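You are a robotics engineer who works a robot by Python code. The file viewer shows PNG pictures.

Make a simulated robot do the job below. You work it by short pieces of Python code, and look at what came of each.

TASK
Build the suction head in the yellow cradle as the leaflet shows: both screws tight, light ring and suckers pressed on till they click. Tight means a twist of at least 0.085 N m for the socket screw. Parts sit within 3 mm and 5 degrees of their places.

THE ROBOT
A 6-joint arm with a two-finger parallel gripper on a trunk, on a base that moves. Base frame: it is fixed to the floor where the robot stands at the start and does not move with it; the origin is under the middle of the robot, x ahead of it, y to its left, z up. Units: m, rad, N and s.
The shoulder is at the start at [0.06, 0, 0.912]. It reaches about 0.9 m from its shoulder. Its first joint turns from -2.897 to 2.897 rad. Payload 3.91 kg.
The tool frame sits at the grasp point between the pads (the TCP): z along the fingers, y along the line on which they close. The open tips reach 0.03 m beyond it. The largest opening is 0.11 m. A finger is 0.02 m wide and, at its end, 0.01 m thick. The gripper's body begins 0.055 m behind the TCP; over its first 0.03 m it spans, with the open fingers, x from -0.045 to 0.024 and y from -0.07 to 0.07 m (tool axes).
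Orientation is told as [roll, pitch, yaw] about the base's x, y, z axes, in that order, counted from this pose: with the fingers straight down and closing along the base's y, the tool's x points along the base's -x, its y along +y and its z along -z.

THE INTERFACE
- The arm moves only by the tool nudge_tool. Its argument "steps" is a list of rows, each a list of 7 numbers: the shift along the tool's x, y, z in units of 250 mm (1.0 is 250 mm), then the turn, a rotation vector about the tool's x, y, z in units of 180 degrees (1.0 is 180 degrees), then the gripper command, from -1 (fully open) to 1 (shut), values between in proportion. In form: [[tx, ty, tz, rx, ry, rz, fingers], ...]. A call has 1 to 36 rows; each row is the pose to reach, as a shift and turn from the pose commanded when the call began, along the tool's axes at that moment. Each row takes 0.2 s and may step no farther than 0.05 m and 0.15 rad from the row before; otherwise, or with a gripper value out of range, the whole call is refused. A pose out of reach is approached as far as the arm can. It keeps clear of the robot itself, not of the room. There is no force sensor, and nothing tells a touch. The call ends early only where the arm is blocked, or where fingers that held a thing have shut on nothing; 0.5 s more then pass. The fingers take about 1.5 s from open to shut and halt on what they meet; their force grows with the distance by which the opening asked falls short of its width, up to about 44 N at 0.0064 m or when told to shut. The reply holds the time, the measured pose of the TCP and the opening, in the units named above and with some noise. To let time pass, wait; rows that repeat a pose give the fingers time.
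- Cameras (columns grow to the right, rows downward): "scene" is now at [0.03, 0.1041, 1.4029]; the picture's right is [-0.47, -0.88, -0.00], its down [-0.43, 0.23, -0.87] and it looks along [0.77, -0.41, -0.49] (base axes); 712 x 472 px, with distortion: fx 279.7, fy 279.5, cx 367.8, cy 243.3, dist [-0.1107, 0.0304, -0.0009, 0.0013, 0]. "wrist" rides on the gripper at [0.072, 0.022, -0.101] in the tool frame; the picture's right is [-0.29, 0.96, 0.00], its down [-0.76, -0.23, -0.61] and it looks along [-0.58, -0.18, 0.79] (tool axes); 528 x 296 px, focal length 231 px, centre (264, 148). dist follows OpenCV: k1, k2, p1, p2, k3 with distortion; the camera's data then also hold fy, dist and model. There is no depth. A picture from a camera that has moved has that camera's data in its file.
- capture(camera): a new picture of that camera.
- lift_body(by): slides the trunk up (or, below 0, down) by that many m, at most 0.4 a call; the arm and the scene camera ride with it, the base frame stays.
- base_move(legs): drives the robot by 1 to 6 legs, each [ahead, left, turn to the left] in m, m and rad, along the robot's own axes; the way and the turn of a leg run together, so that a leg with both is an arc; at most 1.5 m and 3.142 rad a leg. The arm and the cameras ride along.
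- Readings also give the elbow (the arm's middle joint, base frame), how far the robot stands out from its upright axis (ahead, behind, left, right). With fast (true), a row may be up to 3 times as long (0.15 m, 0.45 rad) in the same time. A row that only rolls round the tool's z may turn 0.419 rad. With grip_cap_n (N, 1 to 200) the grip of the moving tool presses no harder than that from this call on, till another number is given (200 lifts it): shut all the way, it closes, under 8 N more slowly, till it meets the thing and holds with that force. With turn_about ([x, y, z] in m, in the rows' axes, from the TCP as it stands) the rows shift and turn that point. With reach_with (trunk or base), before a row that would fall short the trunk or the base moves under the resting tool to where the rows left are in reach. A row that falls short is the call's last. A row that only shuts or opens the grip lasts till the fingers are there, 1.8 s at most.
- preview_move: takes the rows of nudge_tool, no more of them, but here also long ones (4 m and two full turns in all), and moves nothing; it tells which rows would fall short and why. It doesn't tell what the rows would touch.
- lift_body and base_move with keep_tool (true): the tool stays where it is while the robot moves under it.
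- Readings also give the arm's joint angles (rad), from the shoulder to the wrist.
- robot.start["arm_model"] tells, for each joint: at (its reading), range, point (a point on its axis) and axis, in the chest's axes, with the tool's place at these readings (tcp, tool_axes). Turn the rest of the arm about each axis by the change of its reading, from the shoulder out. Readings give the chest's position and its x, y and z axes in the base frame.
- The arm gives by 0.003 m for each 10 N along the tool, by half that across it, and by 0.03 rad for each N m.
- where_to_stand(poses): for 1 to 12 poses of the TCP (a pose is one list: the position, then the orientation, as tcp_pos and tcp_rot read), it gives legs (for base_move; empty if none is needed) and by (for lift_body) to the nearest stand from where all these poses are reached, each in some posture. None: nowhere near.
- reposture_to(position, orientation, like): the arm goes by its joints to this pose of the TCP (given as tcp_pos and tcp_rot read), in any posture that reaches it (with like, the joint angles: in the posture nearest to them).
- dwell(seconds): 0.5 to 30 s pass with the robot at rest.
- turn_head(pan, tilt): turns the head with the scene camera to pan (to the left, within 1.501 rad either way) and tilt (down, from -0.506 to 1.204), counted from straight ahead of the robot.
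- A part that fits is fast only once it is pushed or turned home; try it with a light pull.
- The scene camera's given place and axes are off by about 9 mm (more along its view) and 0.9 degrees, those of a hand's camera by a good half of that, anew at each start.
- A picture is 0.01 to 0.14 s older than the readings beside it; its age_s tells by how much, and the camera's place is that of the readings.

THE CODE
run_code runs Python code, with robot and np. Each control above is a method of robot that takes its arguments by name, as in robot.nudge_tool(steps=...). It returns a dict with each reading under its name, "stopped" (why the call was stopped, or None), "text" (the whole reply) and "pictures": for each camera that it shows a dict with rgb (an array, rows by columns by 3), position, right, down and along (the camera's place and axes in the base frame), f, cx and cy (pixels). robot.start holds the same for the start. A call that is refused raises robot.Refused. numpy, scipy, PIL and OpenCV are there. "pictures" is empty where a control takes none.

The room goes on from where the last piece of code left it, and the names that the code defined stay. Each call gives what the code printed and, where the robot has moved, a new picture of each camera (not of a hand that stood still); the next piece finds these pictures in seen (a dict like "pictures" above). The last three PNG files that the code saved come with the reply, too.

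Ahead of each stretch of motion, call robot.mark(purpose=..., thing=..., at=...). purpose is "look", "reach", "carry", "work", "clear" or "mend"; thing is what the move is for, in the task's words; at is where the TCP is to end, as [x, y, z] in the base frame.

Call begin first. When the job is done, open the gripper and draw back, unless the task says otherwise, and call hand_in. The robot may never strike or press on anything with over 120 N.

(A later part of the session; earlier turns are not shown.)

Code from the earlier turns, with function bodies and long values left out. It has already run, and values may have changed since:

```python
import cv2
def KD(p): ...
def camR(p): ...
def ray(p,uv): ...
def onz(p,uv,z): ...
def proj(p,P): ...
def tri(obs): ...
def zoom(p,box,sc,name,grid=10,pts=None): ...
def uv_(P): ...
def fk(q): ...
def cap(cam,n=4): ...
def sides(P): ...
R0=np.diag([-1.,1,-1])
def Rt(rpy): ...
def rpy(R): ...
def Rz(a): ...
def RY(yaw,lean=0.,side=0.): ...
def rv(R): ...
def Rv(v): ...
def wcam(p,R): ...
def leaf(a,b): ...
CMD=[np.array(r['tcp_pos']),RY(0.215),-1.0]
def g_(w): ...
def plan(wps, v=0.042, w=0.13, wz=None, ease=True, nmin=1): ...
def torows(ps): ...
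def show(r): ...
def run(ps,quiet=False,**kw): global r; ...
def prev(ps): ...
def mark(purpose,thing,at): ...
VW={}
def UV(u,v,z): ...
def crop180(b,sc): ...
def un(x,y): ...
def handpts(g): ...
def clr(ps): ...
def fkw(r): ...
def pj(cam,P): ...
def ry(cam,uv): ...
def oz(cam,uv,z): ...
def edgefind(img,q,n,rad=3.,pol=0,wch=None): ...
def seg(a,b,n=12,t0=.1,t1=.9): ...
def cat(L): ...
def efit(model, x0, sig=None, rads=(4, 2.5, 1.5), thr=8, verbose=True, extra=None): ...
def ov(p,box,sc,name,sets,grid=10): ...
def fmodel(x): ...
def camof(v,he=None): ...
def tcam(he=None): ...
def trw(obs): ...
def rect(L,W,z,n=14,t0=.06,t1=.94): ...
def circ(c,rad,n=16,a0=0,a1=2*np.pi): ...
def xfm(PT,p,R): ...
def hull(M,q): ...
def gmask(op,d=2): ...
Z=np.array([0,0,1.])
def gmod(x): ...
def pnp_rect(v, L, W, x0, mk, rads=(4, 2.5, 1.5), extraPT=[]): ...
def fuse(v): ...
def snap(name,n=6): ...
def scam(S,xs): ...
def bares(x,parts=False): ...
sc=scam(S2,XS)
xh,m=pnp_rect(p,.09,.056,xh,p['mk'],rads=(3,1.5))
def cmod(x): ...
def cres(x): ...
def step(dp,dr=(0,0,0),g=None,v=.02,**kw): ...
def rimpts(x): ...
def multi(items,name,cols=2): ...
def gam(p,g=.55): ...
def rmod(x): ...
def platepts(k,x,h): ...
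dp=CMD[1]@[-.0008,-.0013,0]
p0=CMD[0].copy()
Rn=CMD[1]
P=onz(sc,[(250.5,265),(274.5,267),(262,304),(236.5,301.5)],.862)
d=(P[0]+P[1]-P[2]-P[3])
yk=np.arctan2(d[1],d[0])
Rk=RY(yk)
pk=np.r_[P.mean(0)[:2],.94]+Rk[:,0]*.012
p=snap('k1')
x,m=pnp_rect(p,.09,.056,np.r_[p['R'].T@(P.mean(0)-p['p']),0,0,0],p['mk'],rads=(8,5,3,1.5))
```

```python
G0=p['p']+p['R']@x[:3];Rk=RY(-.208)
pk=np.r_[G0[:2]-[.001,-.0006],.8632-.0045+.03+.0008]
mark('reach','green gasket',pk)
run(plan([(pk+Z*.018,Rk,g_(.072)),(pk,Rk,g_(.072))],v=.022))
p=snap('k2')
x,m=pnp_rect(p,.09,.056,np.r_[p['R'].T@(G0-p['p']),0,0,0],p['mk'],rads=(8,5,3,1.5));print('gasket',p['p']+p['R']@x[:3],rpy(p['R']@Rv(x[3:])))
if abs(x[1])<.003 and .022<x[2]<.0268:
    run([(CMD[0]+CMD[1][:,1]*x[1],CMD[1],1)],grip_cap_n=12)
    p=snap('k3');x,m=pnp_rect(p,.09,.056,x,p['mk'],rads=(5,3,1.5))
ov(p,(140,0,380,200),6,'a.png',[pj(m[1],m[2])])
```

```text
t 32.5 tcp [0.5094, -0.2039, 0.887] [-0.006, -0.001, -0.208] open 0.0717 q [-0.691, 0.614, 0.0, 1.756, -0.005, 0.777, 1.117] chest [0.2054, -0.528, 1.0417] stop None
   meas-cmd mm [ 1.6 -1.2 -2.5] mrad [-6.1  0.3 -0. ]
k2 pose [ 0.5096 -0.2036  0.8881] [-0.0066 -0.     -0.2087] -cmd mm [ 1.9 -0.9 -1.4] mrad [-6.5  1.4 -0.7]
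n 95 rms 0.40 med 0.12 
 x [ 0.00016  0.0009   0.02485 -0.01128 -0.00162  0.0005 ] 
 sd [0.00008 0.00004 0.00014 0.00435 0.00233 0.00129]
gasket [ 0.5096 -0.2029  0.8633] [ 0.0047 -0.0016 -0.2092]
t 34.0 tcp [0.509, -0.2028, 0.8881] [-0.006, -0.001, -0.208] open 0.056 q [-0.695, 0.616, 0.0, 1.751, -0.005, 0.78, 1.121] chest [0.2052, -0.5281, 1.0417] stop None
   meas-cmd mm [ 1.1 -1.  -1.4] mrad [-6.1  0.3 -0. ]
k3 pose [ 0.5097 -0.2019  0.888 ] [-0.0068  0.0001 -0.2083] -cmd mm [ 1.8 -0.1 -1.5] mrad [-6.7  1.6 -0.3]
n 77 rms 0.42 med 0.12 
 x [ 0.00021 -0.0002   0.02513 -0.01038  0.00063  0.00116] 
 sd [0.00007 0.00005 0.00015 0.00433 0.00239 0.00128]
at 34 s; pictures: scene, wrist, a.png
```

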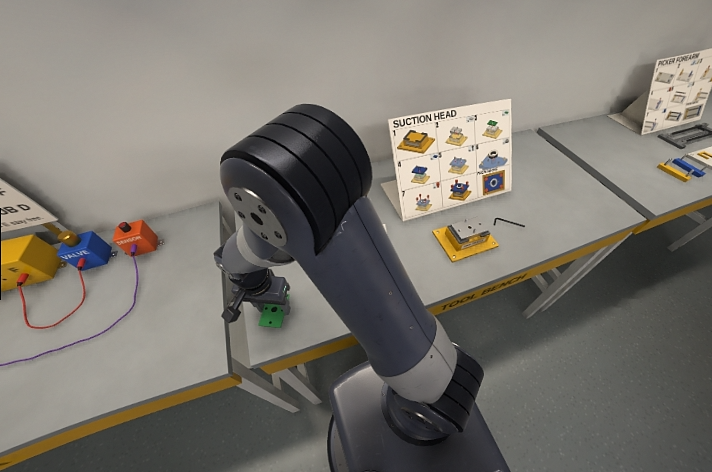

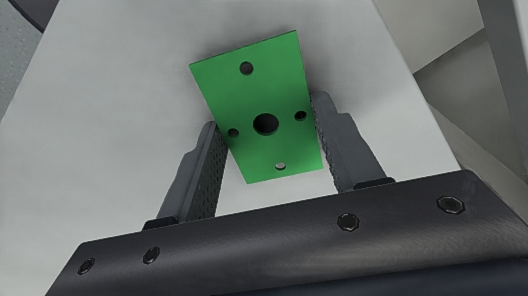

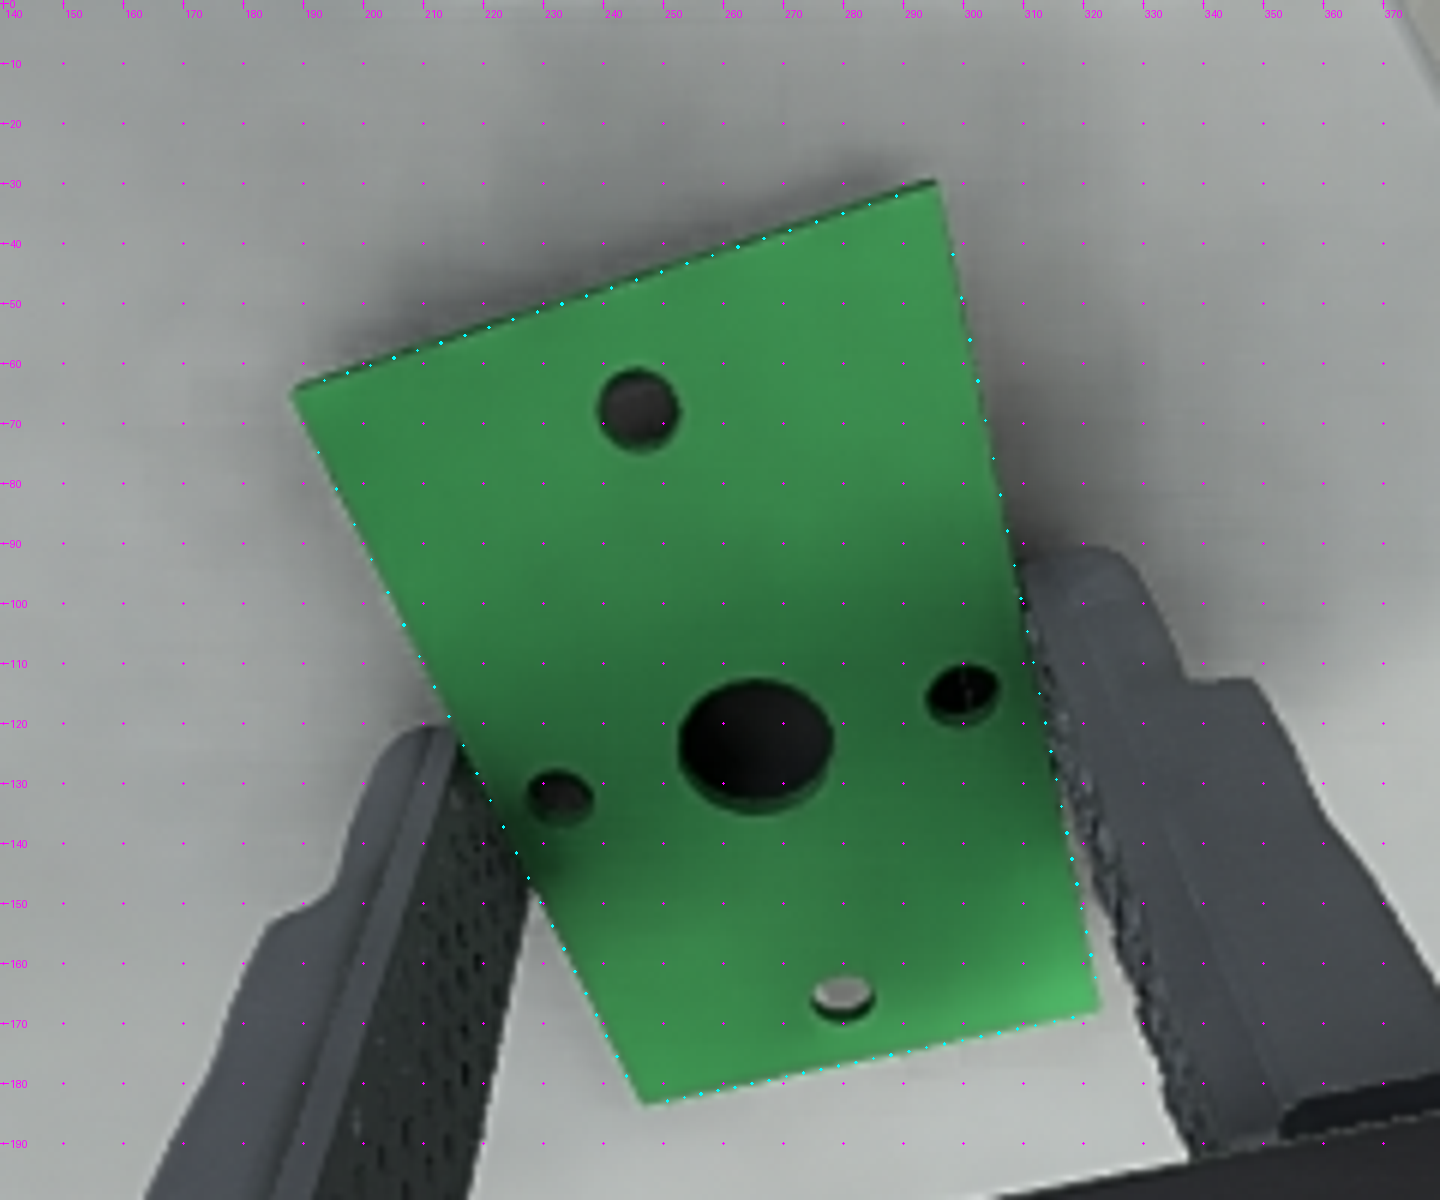

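```python
xk=x.copy()
tc=tcam()
def inplane(x,uv,h=0):
    R=Rv(x[3:])@R0;c=(R.T@(tc[0]-x[:3]),R.T@tc[1]);return oz(c,uv,h)
print('gasket holes',inplane(xk,[(232.5,132.6),(299.9,115.5),(246,68),(280,166),(265.4,124)]))
print('pin feet near edge',inplane(xh,[(227.6,128.3),(299,109.2)]))
for h in(.010,.012,.014):print(h,inplane(xh,[(226,145.5),(303.3,127.8)],h).ravel())
print('holes',inplane(xh,[(241.7,63.3),(263.3,123.3),(278.5,167.3)]))
CC=np.array([.6721,-.7501,.903]);YC=-1.341;RC=RY(YC)
pc=CC+[-.0013,.0005,.048]
mark('carry','green gasket',pc)
run(plan([(CMD[0]+[.002,-.005,.035],Rk,1),(np.array([.585,-.46,.98]),RY(-.8),1),(pc+[-.005,.018,.022],RC,1),(pc,RC,1)],v=.038))
p=snap('k4');xk,m=pnp_rect(p,.09,.056,xk,p['mk'],rads=(2,1.5))
ov(p,(140,0,380,200),6,'a.png',[pj(m[1],m[2])])
```

```text
gasket holes [[-0.     -0.0212  0.    ]
 [-0.0001  0.0208  0.    ]
 [-0.035  -0.0001  0.    ]
 [ 0.0348 -0.      0.    ]
 [-0.0002 -0.0001  0.    ]]
pin feet near edge [[-0.0028 -0.0206  0.    ]
 [-0.0031  0.0216 -0.    ]]
0.01 [ 0.002  -0.0221  0.01    0.0029  0.0214  0.01  ]
0.012 [ 0.0007 -0.0213  0.012   0.0016  0.0214  0.012 ]
0.014 [-0.0006 -0.0205  0.014   0.0003  0.0214  0.014 ]
holes [[-0.0353 -0.0001  0.    ]
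 [-0.0001  0.0002  0.    ]
 [ 0.0348  0.0002  0.    ]]
t 38.8 tcp [0.674, -0.7494, 0.9514] [-0.005, -0.004, -1.336] open 0.056 q [0.73, 0.642, 0.0, 1.452, -0.005, 1.049, 0.827] chest [0.2044, -0.5297, 1.0391] stop None
   meas-cmd mm [3.2 0.2 0.4] mrad [-5.   3.9  5. ]
k4 pose [ 0.6728 -0.749   0.9506] [-0.0043 -0.0028 -1.338 ] -cmd mm [ 2.   0.6 -0.4] mrad [-3.7  3.5  3. ]
n 77 rms 0.21 med 0.08 
 x [ 0.00054 -0.00031  0.02516 -0.01928 -0.00928 -0.00161] 
 sd [0.00006 0.00005 0.00015 0.00474 0.00234 0.00118]
at 39 s; pictures: scene, wrist, a.png
```

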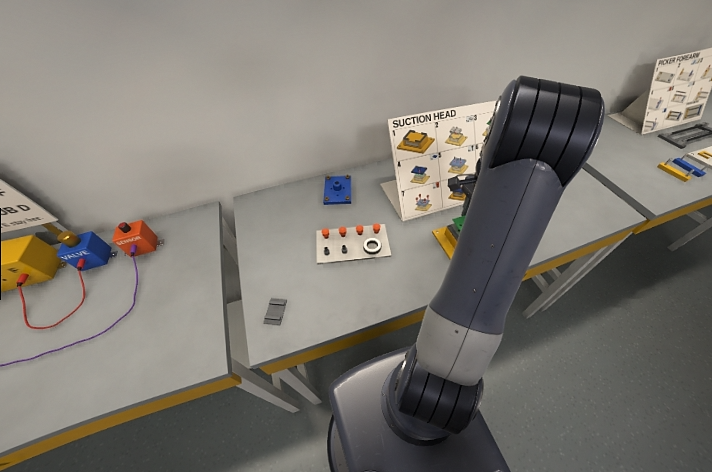

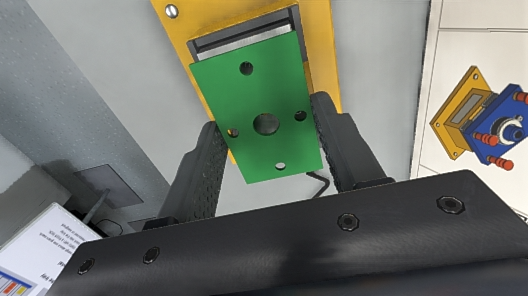

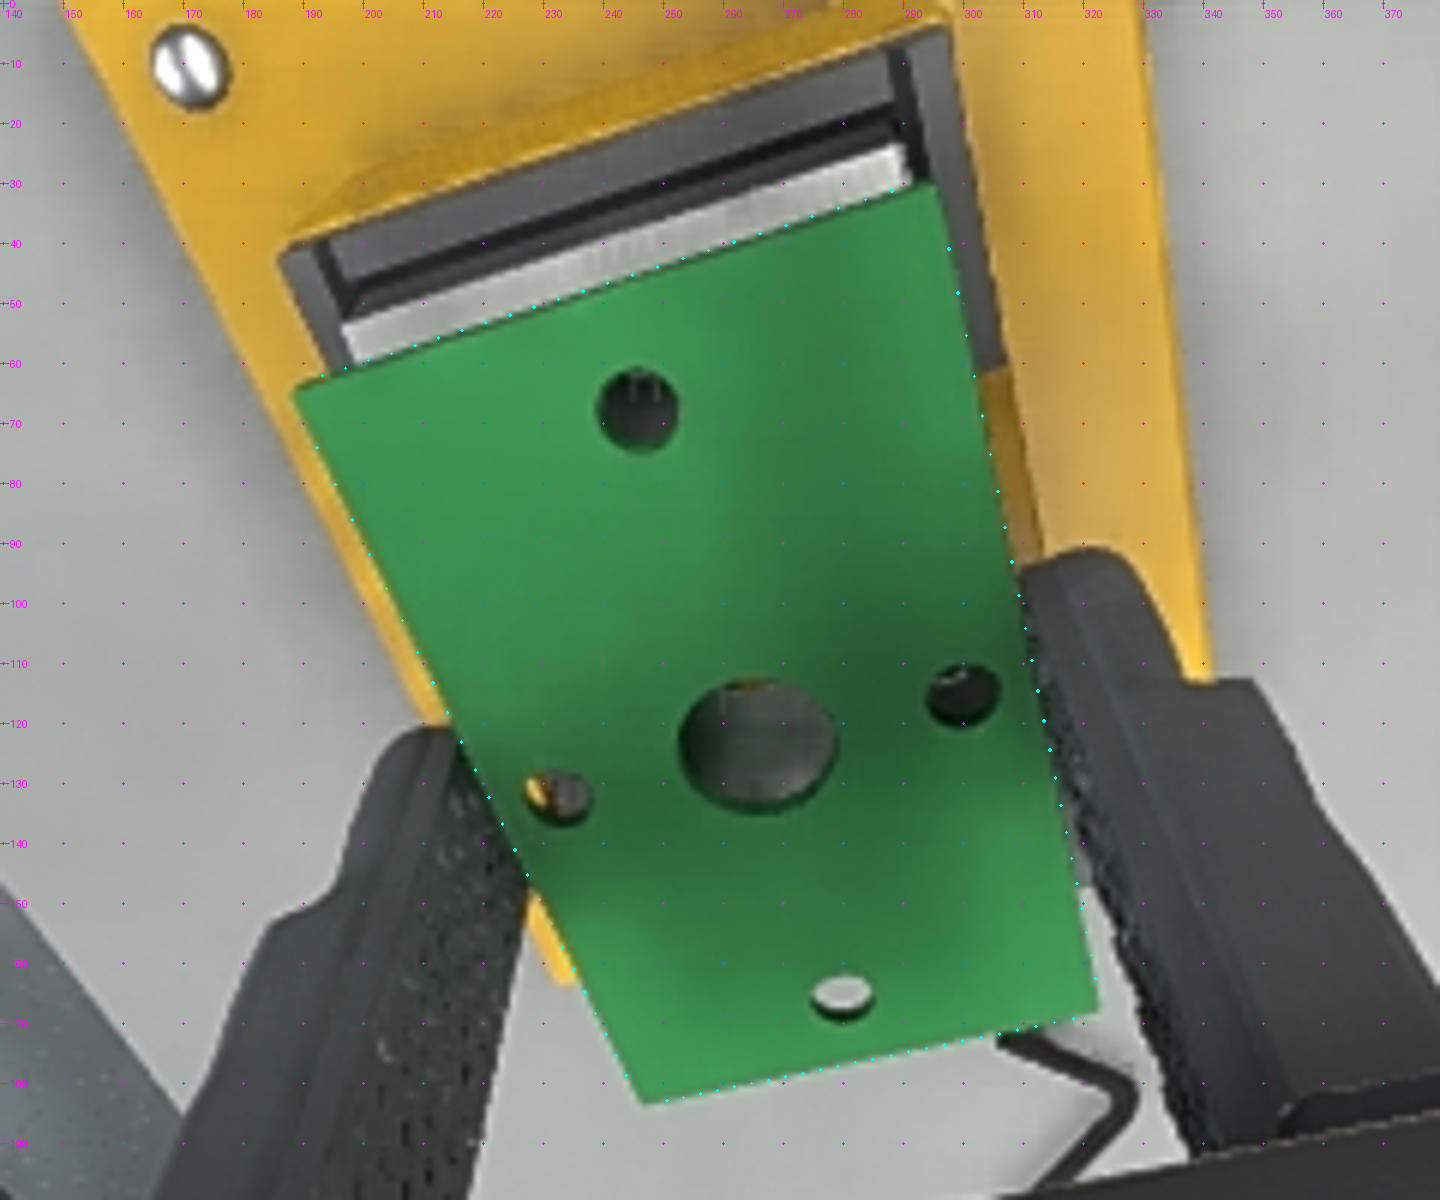

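```python
def boxpts(a,b,z0,z1): return np.array([(x,y,z) for x in(-a,a) for y in(-b,b) for z in(z0,z1)])
def hmask(cam,P,d=3):
    M=np.zeros((296,528),np.uint8);hull(M,pj(cam,P));return cv2.dilate(M,np.ones((2*d+1,2*d+1),np.uint8))
def heldmask(x,L,W,h): return hmask(tcam(),boxpts(L/2,W/2,0,-h)@(Rv(x[3:])@R0).T+x[:3],2)
for k in('c1','c2','c3','c4'):VW[k]['hm']=heldmask(xh,.09,.056,.016)
VW['k4']['hm']=heldmask(xk,.09,.056,.002)
RZC=Rz(YC)
def toW(P): return np.asarray(P,float)@RZC.T+CC
def toC(P): return (np.asarray(P,float)-CC)@RZC
def vpose(v,d): return dict(p=v['p']+d[:3],R=Rv(d[3:6])@v['R'])
def cradle_items(v,cam,D,plate):
    A,B,zb,wo,ci,zt,ox,oy,oyaw=D;a=.045+wo;b=.028+wo;ai=.045+ci;bi=.028+ci
    if 'm1' not in v:
        v['m1']=v['mk']|v.get('hm',0);c0=camof(v);v['m2']=v['m1']|hmask(c0,toW(boxpts(.052,.035,-.05,-.008)),4)|hmask(c0,toW(boxpts(.045,.028,-.01,0)),3)
        v['m3']=v['m1']|(hmask(c0,toW(boxpts(.045,.028,-.005,0)),2) if plate else 0)
    p0=toW([ox,oy,0]);R=Rz(YC+oyaw)
    rim=[seg((-a,-b,zt),(-a,b,zt),14),seg((a,-b,zt),(a,b,zt),14)]+[seg((sx*.021,sy*b,zt),(sx*a,sy*b,zt),8) for sx in(-1,1) for sy in(-1,1)]
    out=[(v,cam,*xfm(cat(rect(2*A,2*B,zb,24)),p0,R),dict(mask=v['m2'])),(v,cam,*xfm(cat(rim),p0,R),dict(mask=v['m3'])),
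         (v,cam,*xfm(cat([seg((-ai,-bi,zt),(-ai,bi,zt),14),seg((-a+.005,-bi,zt),(-a,-bi,zt),4,.2,.8),seg((-a+.001,bi,zt),(-a+.006,bi,zt),4)]),p0,R),dict(mask=v['m1'],pol=-1))]
    if plate: out.append((v,cam,*xfm(cat(rect(.09,.056,0,24,.02,.98)),CC,RZC),dict(mask=v['m1'] if plate==1 else v['mk'])))
    return out
ks=[('c1',0),('c2',0),('c3',0),('c4',2),('c5',1),('k4',1)]
def cm(x):
    out=[]
    for i,(k,pl) in enumerate(ks): out+=cradle_items(VW[k],camof(vpose(VW[k],x[9+6*i:15+6*i])),x[:9],pl)
    return out
print(toC(oz(camof(VW['c5']),[(233,149),(162,0),(324,0),(334,124)],.855)))
xx=efit(cm,np.r_[.075,.058,-.048,.0065,.002,-.008,0,0,0,np.zeros(36)],[.003,.003,.002,.001,.001,.002,.0005,.0005,.004]+([.0007]*3+[.0012]*3)*6,rads=(4,2.5,1.5,1.2),thr=12,verbose=False)
DC=xx[:9].copy();print(DC);print(xx[9:].reshape(-1,6))
ms=cradle_items(p,camof(vpose(p,xx[-6:])),DC,1);ob=efit.obs[-4:]
ov(p,(140,0,380,200),6,'a.png',[np.vstack([pj(m[1],m[2])[o[2]] for m,o in zip(ms,ob)])])
q=vpose(p,xx[-6:]);print('gasket in cradle',toC(q['p']+q['R']@xk[:3]),rpy(q['R']@Rv(xk[3:]))-[0,0,YC])
```

```text
[[ 0.079  -0.0595 -0.048 ]
 [-0.0728 -0.0588 -0.048 ]
 [-0.0363  0.0614 -0.048 ]
 [ 0.079   0.056  -0.048 ]]
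[ 0.0725  0.0602 -0.0499  0.0069  0.0023 -0.0098  0.0002  0.     -0.0013]
[[ 0.0001  0.0001 -0.0005 -0.0003  0.0009  0.0008]
 [-0.0002 -0.0004 -0.0004 -0.0006  0.0006  0.0004]
 [-0.0002 -0.0002 -0.0002 -0.0002 -0.0001 -0.    ]
 [ 0.      0.0001 -0.0007 -0.0008 -0.0004 -0.0001]
 [-0.0002 -0.0006 -0.0002  0.0014  0.0015  0.0001]
 [ 0.0009 -0.0005 -0.0002 -0.0002  0.0004  0.0006]]
gasket in cradle [-0.0007  0.0013  0.0222] [ 0.0145 -0.0122  0.0052]
at 39 s; pictures: a.png
```

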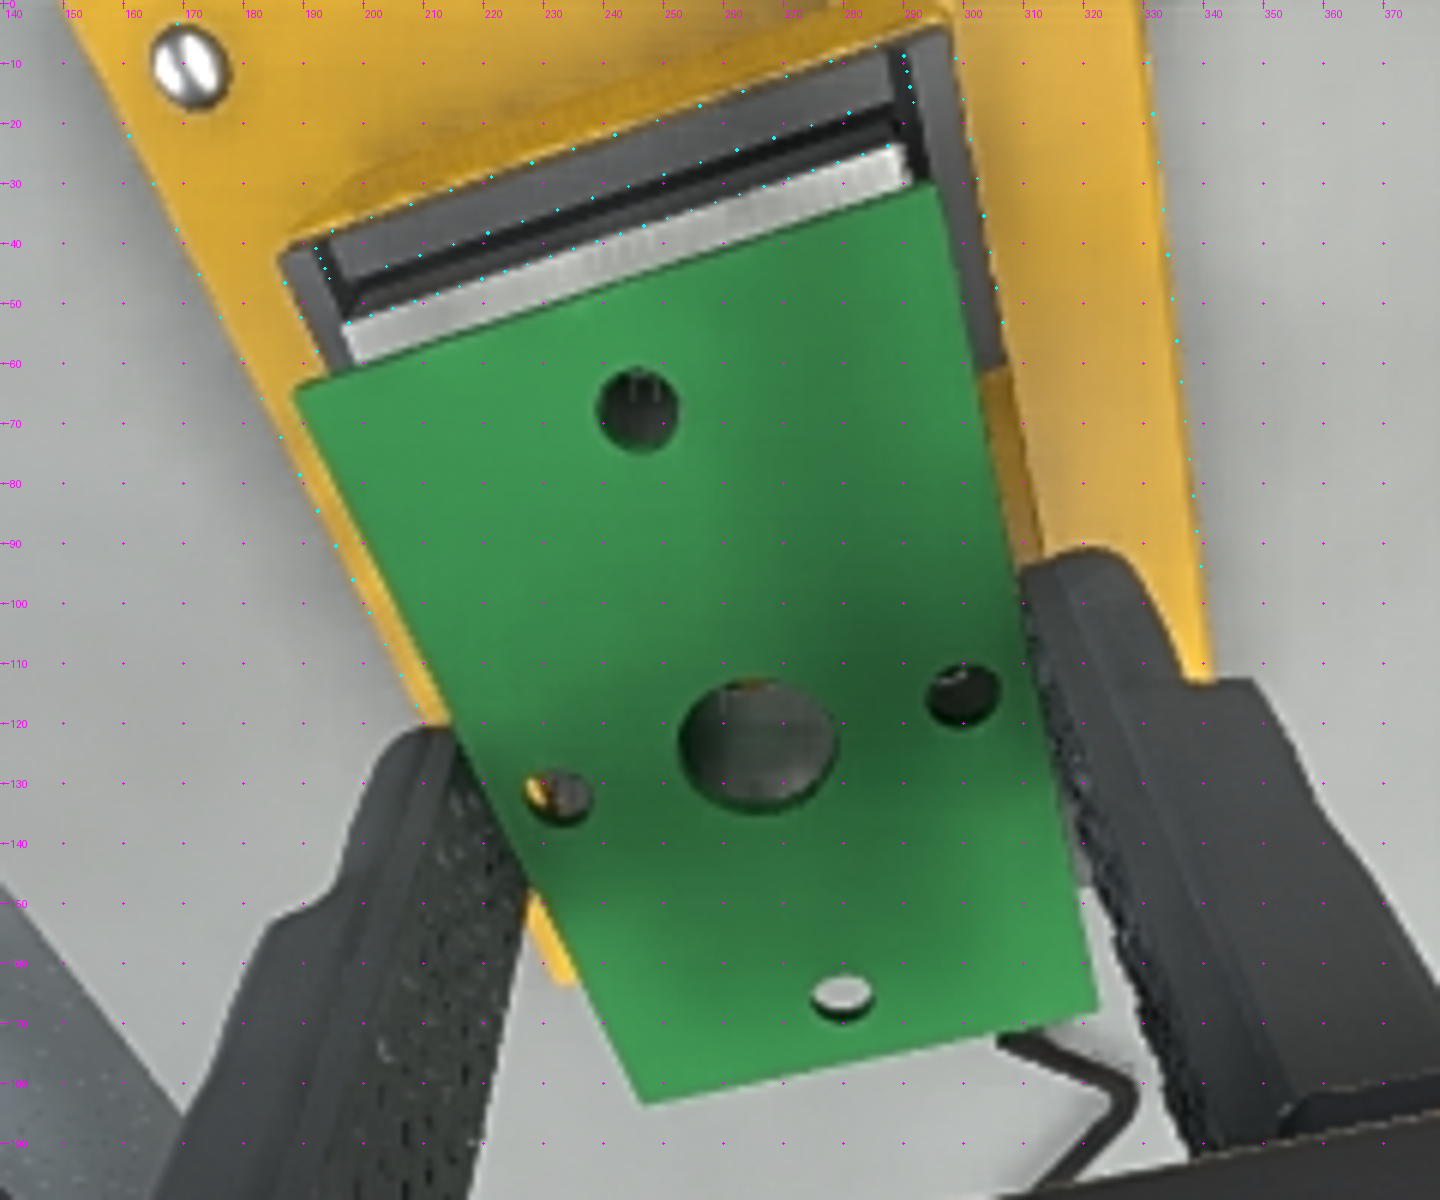

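```python
DC[0]=.080
def locate(v,plate=1,items=None,rads=(3,2,1.3),sp=.001):
    def mod(d):
        cam=camof(vpose(v,d));return cradle_items(v,cam,DC,plate) if items is None else items(v,cam)
    d=efit(mod,np.zeros(6),[sp]*3+[.0012]*3,rads=rads,thr=12,verbose=False);q=vpose(v,d);v['q']=q
    v['pts']=np.vstack([pj(m[1],m[2])[o[2]] for m,o in zip(mod(d),efit.obs)])
    e=np.concatenate([((pj(m[1],m[2])-o[0])*o[1]).sum(1)[o[2]] for m,o in zip(mod(d),efit.obs)])
    print('  loc d mm',np.round(d*1e3,1),'n',len(e),'med %.2f'%np.median(abs(e)));return q
dp=RZC@[.0007,-.0013,0];p0=CMD[0].copy();Rn=Rz(-.003)@CMD[1]
mark('carry','green gasket',p0+dp-Z*.016)
run([(p0+dp*f-Z*h,Rn,1) for f,h in((.8,.002),(1,.0045),(1,.0075),(1,.0105))])
p=snap('k5');p['hm']=VW['k4']['hm'];q=locate(p);xk,m=pnp_rect(p,.09,.056,xk,p['mk'],rads=(3,1.5))
print('gasket in cradle',toC(q['p']+q['R']@xk[:3]),rpy(q['R']@Rv(xk[3:]))-[0,0,YC])
ov(p,(140,0,380,200),6,'a.png',[p['pts']])
```

```text
t 39.9 tcp [0.6714, -0.7505, 0.9397] [-0.007, -0.001, -1.346] open 0.056 q [0.733, 0.656, 0.0, 1.464, -0.005, 1.021, 0.831] chest [0.2045, -0.5298, 1.0391] stop None
   meas-cmd mm [ 1.7  0.1 -0.8] mrad [-2.5  6.6 -2. ]
k5 pose [ 0.6711 -0.7505  0.9397] [-0.0056 -0.0017 -1.3466] -cmd mm [ 1.4  0.  -0.8] mrad [-2.9  5.1 -2.6]
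  loc d mm [ 0.6 -0.  -0.4 -0.6  0.4  0.5] n 94 med 0.19
n 77 rms 0.20 med 0.09 
 x [ 0.00058 -0.00022  0.02513 -0.01394 -0.00809 -0.00152] 
 sd [0.00006 0.00005 0.00015 0.00424 0.0023  0.0012 ]
gasket in cradle [-0.0002 -0.0008  0.0112] [ 0.0078 -0.0103 -0.0036]
at 40 s; pictures: scene, wrist, a.png
```

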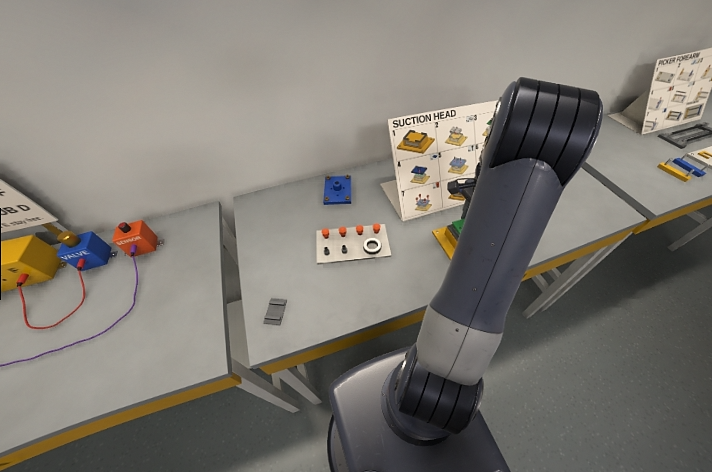

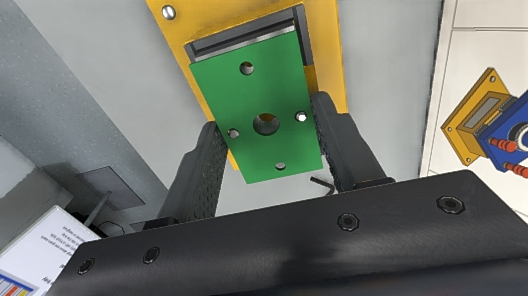

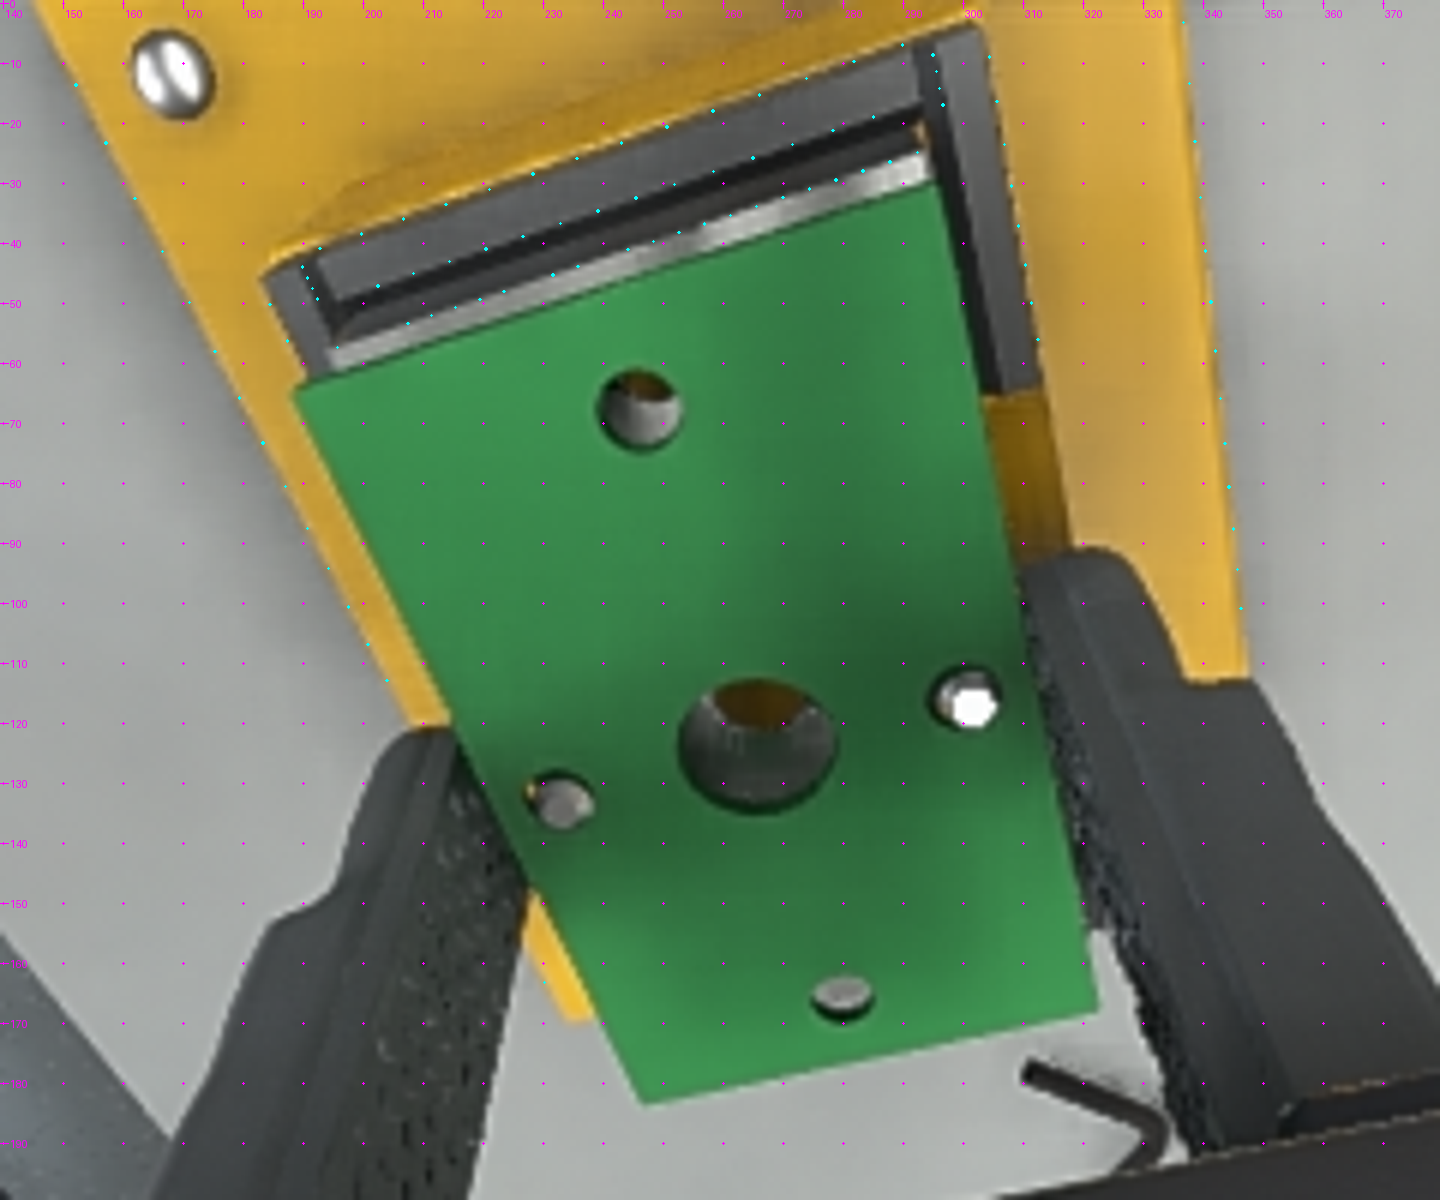

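```python
p0=CMD[0]+RZC@[.0001,.0006,0];Rn=Rz(.002)@CMD[1]
mark('carry','green gasket',p0-Z*.006)
run([(p0-Z*.003,Rn,1),(p0-Z*.006,Rn,1)])
p0=CMD[0].copy();mark('clear','green gasket',p0+Z*.045)
run([(p0,Rn,g_(.075))]+[(p0+Z*h,Rn,g_(w)) for h,w in((.008,.08),(.022,.09),(.037,.1),(.045,.11))])
p=snap('k6');x,m=pnp_rect(p,.09,.056,np.r_[p['R'].T@(CC+Z*.002-p['p']),0,0,0],p['mk'],rads=(3,1.5));q=locate(p)
print('gasket in cradle',toC(q['p']+q['R']@x[:3]),rpy(q['R']@Rv(x[3:]))-[0,0,YC])
ov(p,(140,0,380,200),6,'a.png',[])
PB=onz(sc,[(319.5,144.5),(347.5,144),(347.5,168.5),(316.5,169.5)],.861);print(PB,PB.mean(0),sides(PB))
print(oz(camof(VW['g1']),[(269.3,159),(280,191.7),(312.7,187.3),(275.6,171.5),(248,206),(362,187)],.861))
```

```text
t 40.5 tcp [0.6719, -0.7498, 0.9365] [-0.006, -0.003, -1.346] open 0.056 q [0.733, 0.665, 0.0, 1.466, -0.005, 1.012, 0.831] chest [0.2042, -0.5297, 1.0392] stop None
   meas-cmd mm [1.6 0.7 2. ] mrad [-4.3  5.2 -4. ]
t 42.1 tcp [0.6718, -0.7499, 0.98] [-0.006, -0.003, -1.346] open 0.1097 q [0.733, 0.595, 0.0, 1.426, -0.003, 1.119, 0.829] chest [0.2044, -0.5297, 1.0391] stop None
   meas-cmd mm [1.5 0.6 0.5] mrad [-4.3  5.2 -4. ]
k6 pose [ 0.6711 -0.7498  0.9797] [-0.0031 -0.0023 -1.3463] -cmd mm [0.8 0.8 0.2] mrad [-2.9  2.5 -4.3]
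n 80 rms 0.21 med 0.09 
 x [ 0.00099  0.00049  0.07251 -0.00611 -0.01556 -0.00268] 
 sd [0.00008 0.00005 0.00027 0.00729 0.00449 0.00187]
  loc d mm [ 2.5 -1.7 -4.   6.6 20.5  2.2] n 171 med 0.25
gasket in cradle [0.     0.0001 0.0002] [-0.0154 -0.0068 -0.0002]
[[ 1.0108 -0.3454  0.861 ]
 [ 0.9986 -0.4359  0.861 ]
 [ 0.8693 -0.4259  0.861 ]
 [ 0.8788 -0.3352  0.861 ]] [ 0.9394 -0.3856  0.861 ] [0.1324 0.0913 0.1297 0.0913]
[[ 0.8749 -0.3333  0.861 ]
 [ 0.902  -0.3817  0.861 ]
 [ 0.9386 -0.3639  0.861 ]
 [ 0.887  -0.3499  0.861 ]
 [ 0.869  -0.4193  0.861 ]
 [ 0.9969 -0.3482  0.861 ]]
at 42 s; pictures: scene, wrist, a.png
```

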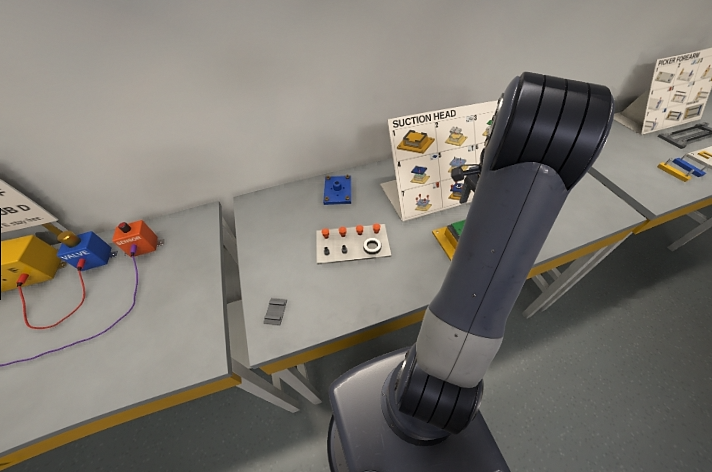

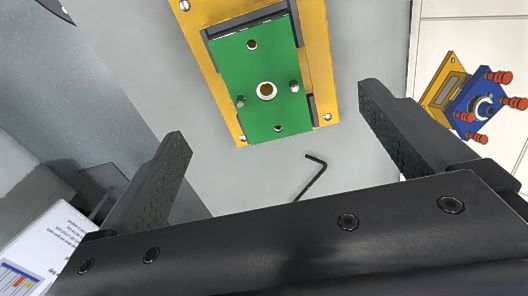

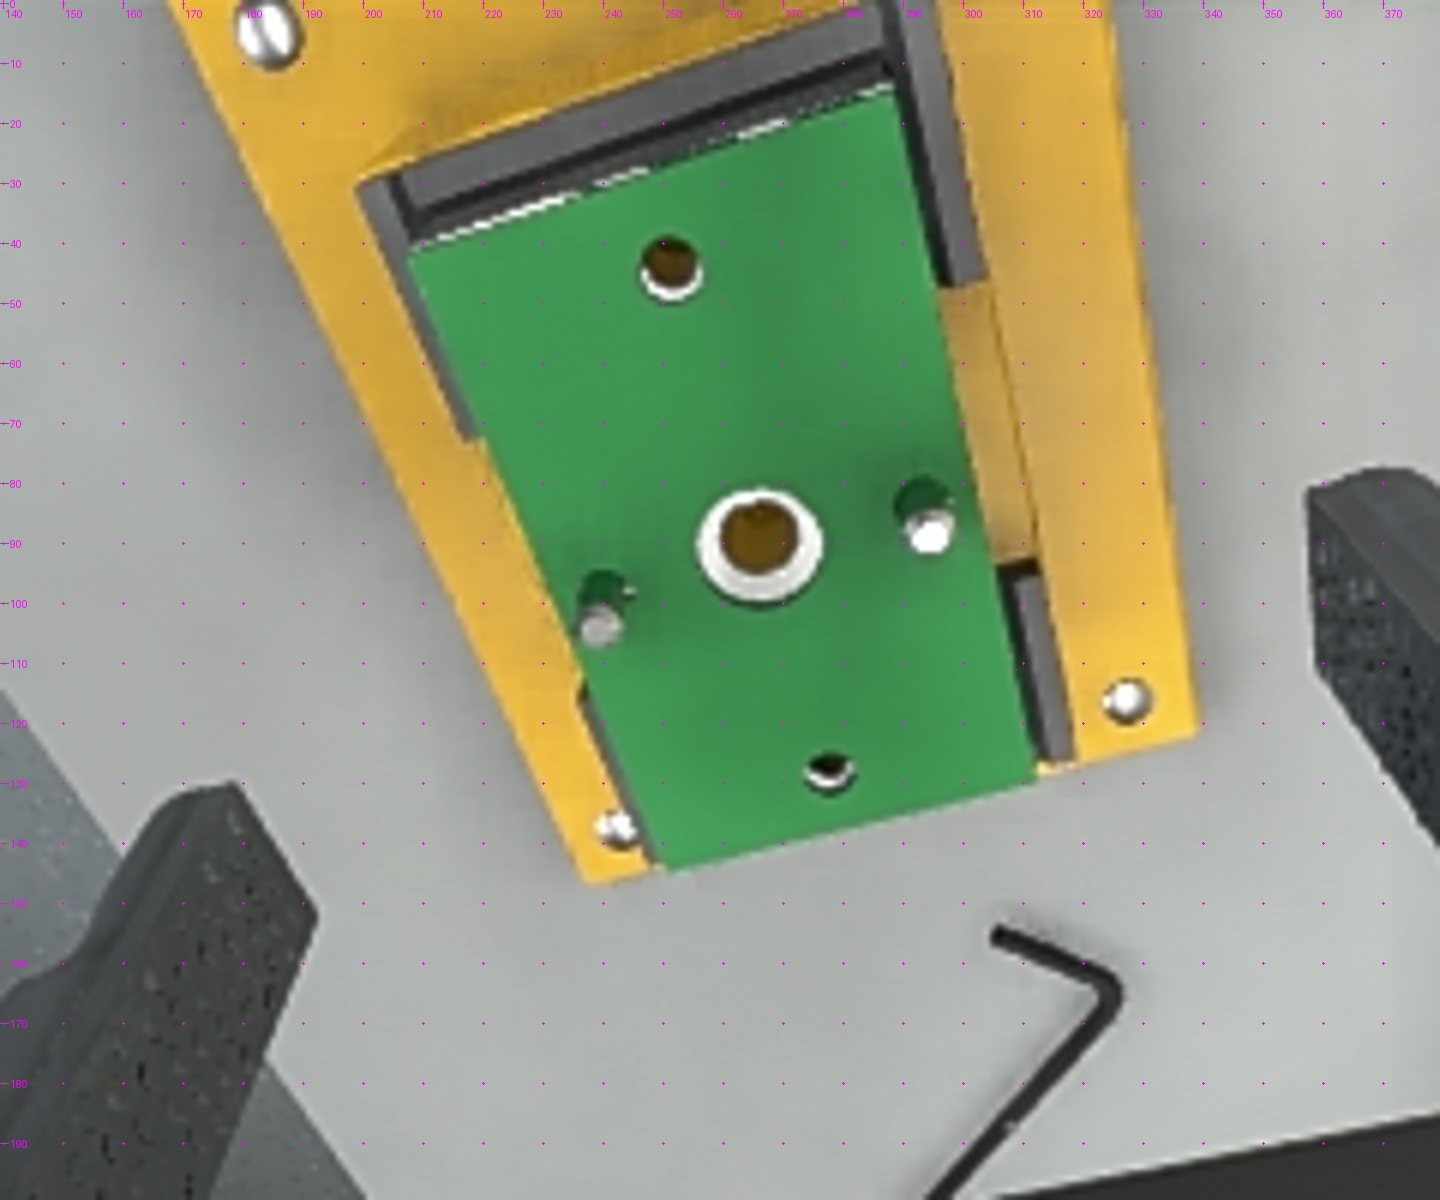

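```python
B0=np.array([.9365,-.385,.861]);Rb=RY(-.095)
pb=np.r_[B0[:2],.95]+Rb[:,0]*.022
ps=plan([(np.array([.70,-.55,.995]),RY(-.8),-1),(np.array([.81,-.425,.98]),RY(-.35),-1),(pb,Rb,-1)])
print(clr(ps).min())
mark('reach','blue plate',pb);run(ps)
p=snap('b1')
x,m=pnp_rect(p,.13,.09,np.r_[p['R'].T@(B0-p['p']),0,0,0],p['mk'],rads=(6,4,2.5,1.5));print('blue',p['p']+p['R']@x[:3],rpy(p['R']@Rv(x[3:])))
ov(p,(140,0,380,200),6,'a.png',[pj(m[1],m[2])])
```

```text
0.06460353692155993
t 45.9 tcp [0.9178, -0.3835, 0.9481] [-0.005, -0.003, -0.096] open 0.1097 q [0.009, 1.208, 0.0, 0.4, -0.007, 1.531, 0.304] chest [0.2071, -0.5287, 1.0404] stop None
   meas-cmd mm [ 3.2 -0.6 -1.9] mrad [-5.3 -2.5 -1. ]
b1 pose [ 0.9174 -0.3824  0.9482] [-0.0058 -0.0024 -0.0978] -cmd mm [ 2.8  0.5 -1.8] mrad [-6.  -1.9 -2.9]
n 95 rms 0.23 med 0.09 
 x [-0.01804  0.00009  0.08539 -0.00915 -0.00092 -0.02183] 
 sd [0.00005 0.00006 0.00018 0.00543 0.00237 0.00106]
blue [ 0.9355 -0.3846  0.8628] [ 0.0033 -0.0033 -0.076 ]
at 46 s; pictures: scene, wrist, a.png
```

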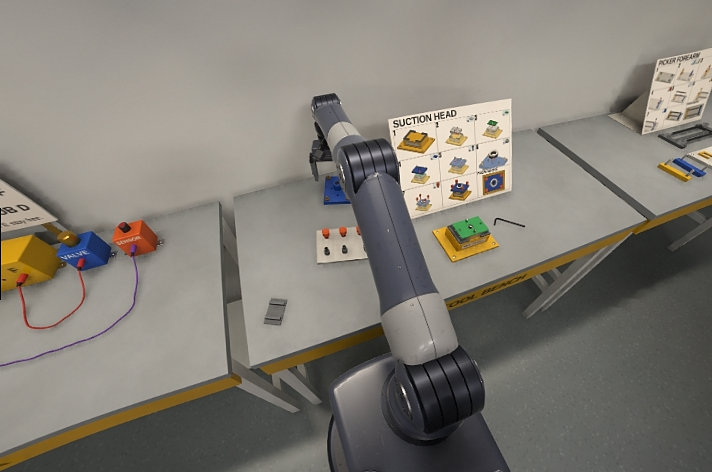

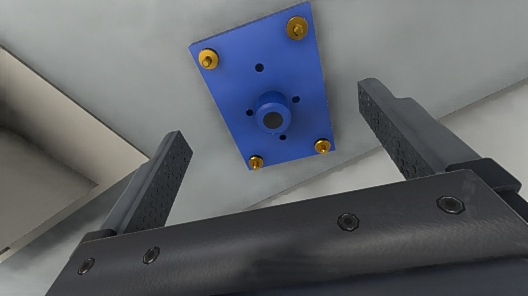

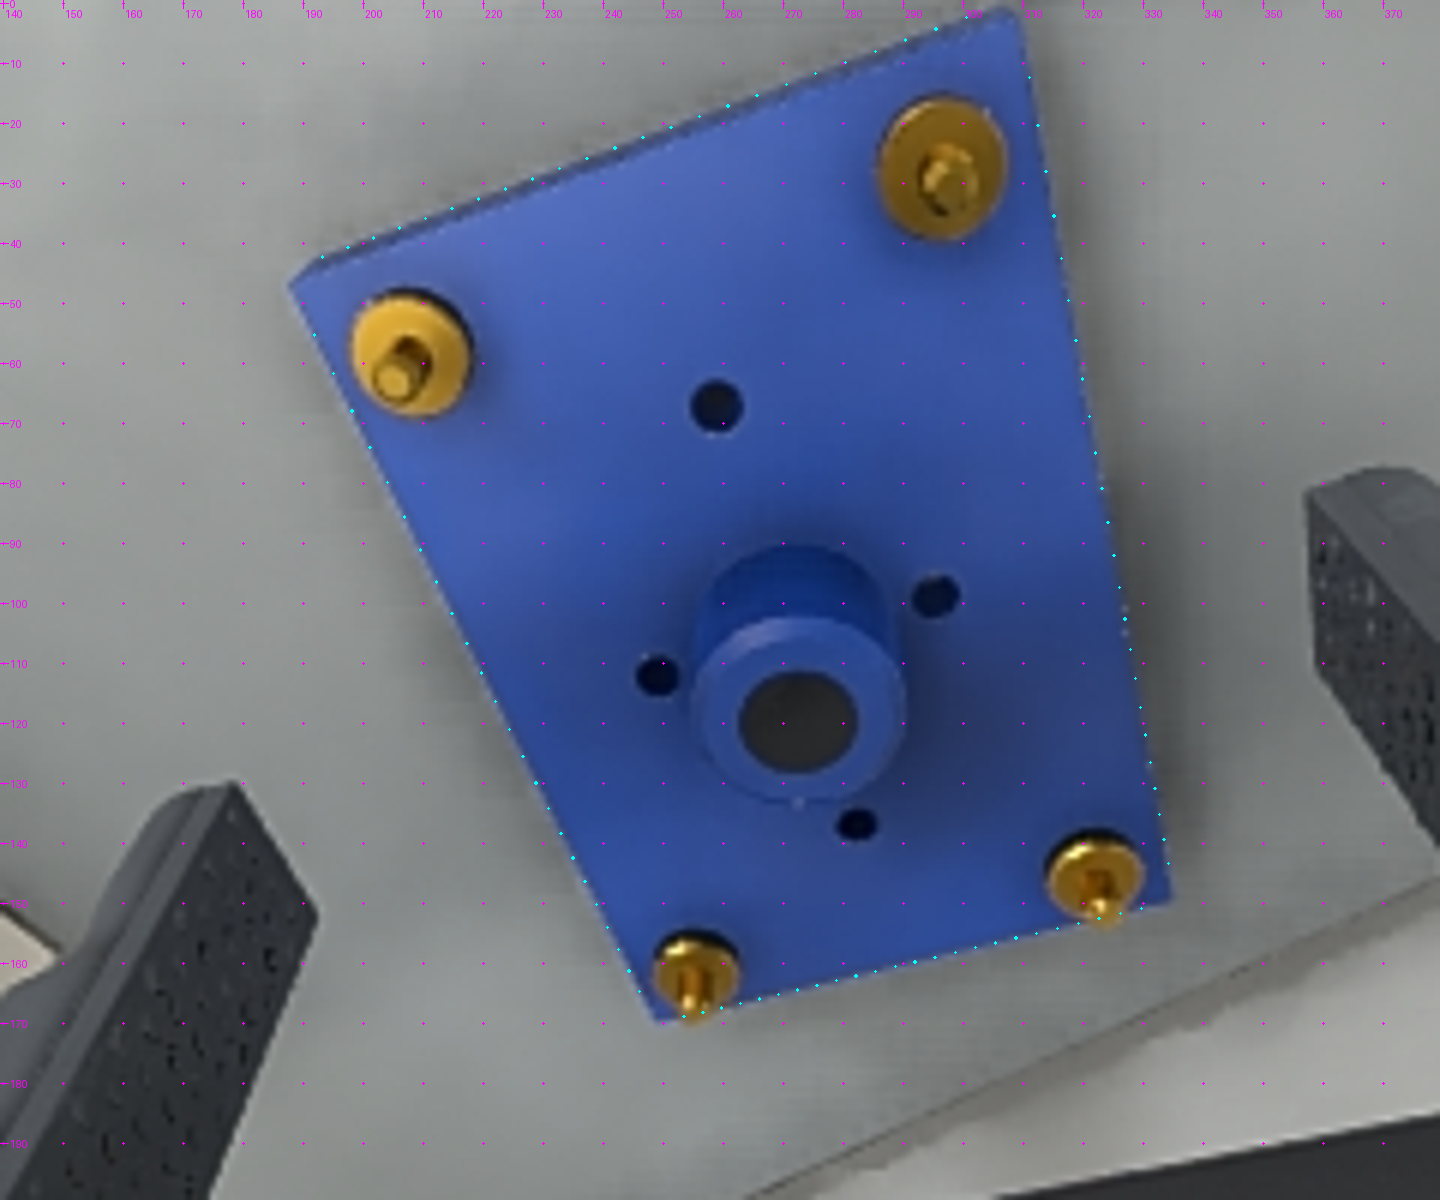

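```python
def blue_items(v,cam,p0,R,mk,D=(.065,.045,.012,.0028,.0028),far=True):
    a,b,h,r1,r2=D
    L=[seg((-a,-b,-h),(-a,b,-h),20),seg((a,-b,0),(a,b,0),16,.25,.75),seg((-a,-b,0),(a,-b,0),30,.03,.97),seg((-a,b,0),(a,b,0),30,.03,.97),
       circ((-.035,0,0),r1),circ((0,.021,0),r2),circ((0,-.021,0),r2,10,2.2,6)]+([circ((.035,0,0),r1)] if far else [])
    return [(v,cam,*xfm(cat(L),p0,R),dict(mask=mk))]
def bm(x): return blue_items(p,camof(p),x[:3],Rz(x[3]),p['mk'],(x[4],.045,.012,x[5],x[6]))
x=efit(bm,[.936,-.3846,.862,-.076,.065,.0028,.0028],[.003]*3+[.02,.002,.001,.001],rads=(2,1.5,1.2));DB=(x[4],.045,.012,x[5],x[6])
B0=x[:3].copy();Rb=RY(x[3]);YB=x[3]
def toB(P): return (P-B0)@Rz(YB)
c=camof(p)
for h in(.003,.004,.005):print('flange',h,toB(oz(c,[(207.7,59.2),(296.5,27.8),(255.4,162.2),(322,146)],B0[2]+h))[:,:2].ravel())
for h in(.012,.014,.016):print('nipple',h,toB(oz(c,[(205.3,62.7),(298,30.8),(254.8,167.8),(323.3,151.3)],B0[2]+h))[:,:2].ravel())
for h in(.024,.026,.028):print('boss',h,toB(oz(c,[(272.5,119.8),(254.6,118),(290.5,118)],B0[2]+h))[:,:2].ravel())
pb=np.r_[B0[:2]-[.0015,0],B0[2]-.009+.03+.0012]
mark('reach','blue plate',pb)
run(plan([(pb+Z*.022,Rb,-1),(pb,Rb,-1)],v=.025))
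p=snap('b2')
def pnp_blue(v,x0,rads=(3,2,1.3)):
    mod=lambda x:blue_items(v,tcam(),x[:3],Rv(x[3:])@R0,v['mk'],DB,False)
    x=efit(mod,x0,[.01]*3+[.01]*3,rads=rads);return x,mod(x)[0]
x,m=pnp_blue(p,np.r_[p['R'].T@(B0-p['p']),0,0,0]);print('blue',p['p']+p['R']@x[:3],rpy(p['R']@Rv(x[3:])))
if abs(x[1])<.004 and .018<x[2]<.024:
    run([(CMD[0]+CMD[1][:,1]*x[1],CMD[1],1)],grip_cap_n=30)
    p=snap('b3');x,m=pnp_blue(p,np.r_[x[0],0,x[2:]])
ov(p,(120,0,400,220),5,'a.png',[pj(m[1],m[2])])
```

```text
n 154 rms 0.32 med 0.14 
 x [ 0.93678 -0.38475  0.86218 -0.0768   0.06468  0.00315  0.00306] 
 sd [0.00009 0.00004 0.00015 0.00091 0.00008 0.00009 0.00007]
flange 0.003 [-0.0528 -0.0341 -0.0529  0.0335  0.0537 -0.0338  0.0538  0.0334]
flange 0.004 [-0.053  -0.0337 -0.0531  0.0334  0.0529 -0.0334  0.053   0.0333]
flange 0.005 [-0.0532 -0.0334 -0.0533  0.0334  0.0521 -0.0331  0.0521  0.0333]
nipple 0.012 [-0.053  -0.0339 -0.0527  0.0335  0.053  -0.0338  0.0529  0.033 ]
nipple 0.014 [-0.0534 -0.0332 -0.0532  0.0333  0.0513 -0.0332  0.0512  0.0329]
nipple 0.016 [-0.0538 -0.0325 -0.0536  0.0332  0.0496 -0.0325  0.0495  0.0327]
boss 0.024 [-0.0002 -0.0001 -0.006  -0.0127  0.0025  0.0135]
boss 0.026 [-0.0014  0.0002 -0.0071 -0.0123  0.0013  0.0137]
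boss 0.028 [-0.0025  0.0005 -0.0081 -0.0118  0.0001  0.0138]
t 47.5 tcp [0.9391, -0.3853, 0.8901] [-0.024, -0.008, -0.079] open 0.1097 q [0.016, 1.372, 0.0, 0.244, -0.023, 1.522, 0.279] chest [0.2062, -0.5293, 1.0394] stop None
   meas-cmd mm [ 3.8 -0.6  5.7] mrad [-24.5  -6.1  -2.3]
b2 pose [ 0.9385 -0.3855  0.8902] [-0.0228 -0.0081 -0.0795] -cmd mm [ 3.2 -0.7  5.8] mrad [-23.4  -6.3  -2.7]
n 2 rms 0.15 med 0.15 
 x [ 0.00187 -0.00052  0.02737  0.00003 -0.00121  0.00243] 
 sd [0.01    0.00465 0.00895 0.01    0.01    0.00998]
blue [ 0.9368 -0.3865  0.8628] [-0.0228 -0.0094 -0.0819]
at 47 s; pictures: scene, wrist, a.png
```

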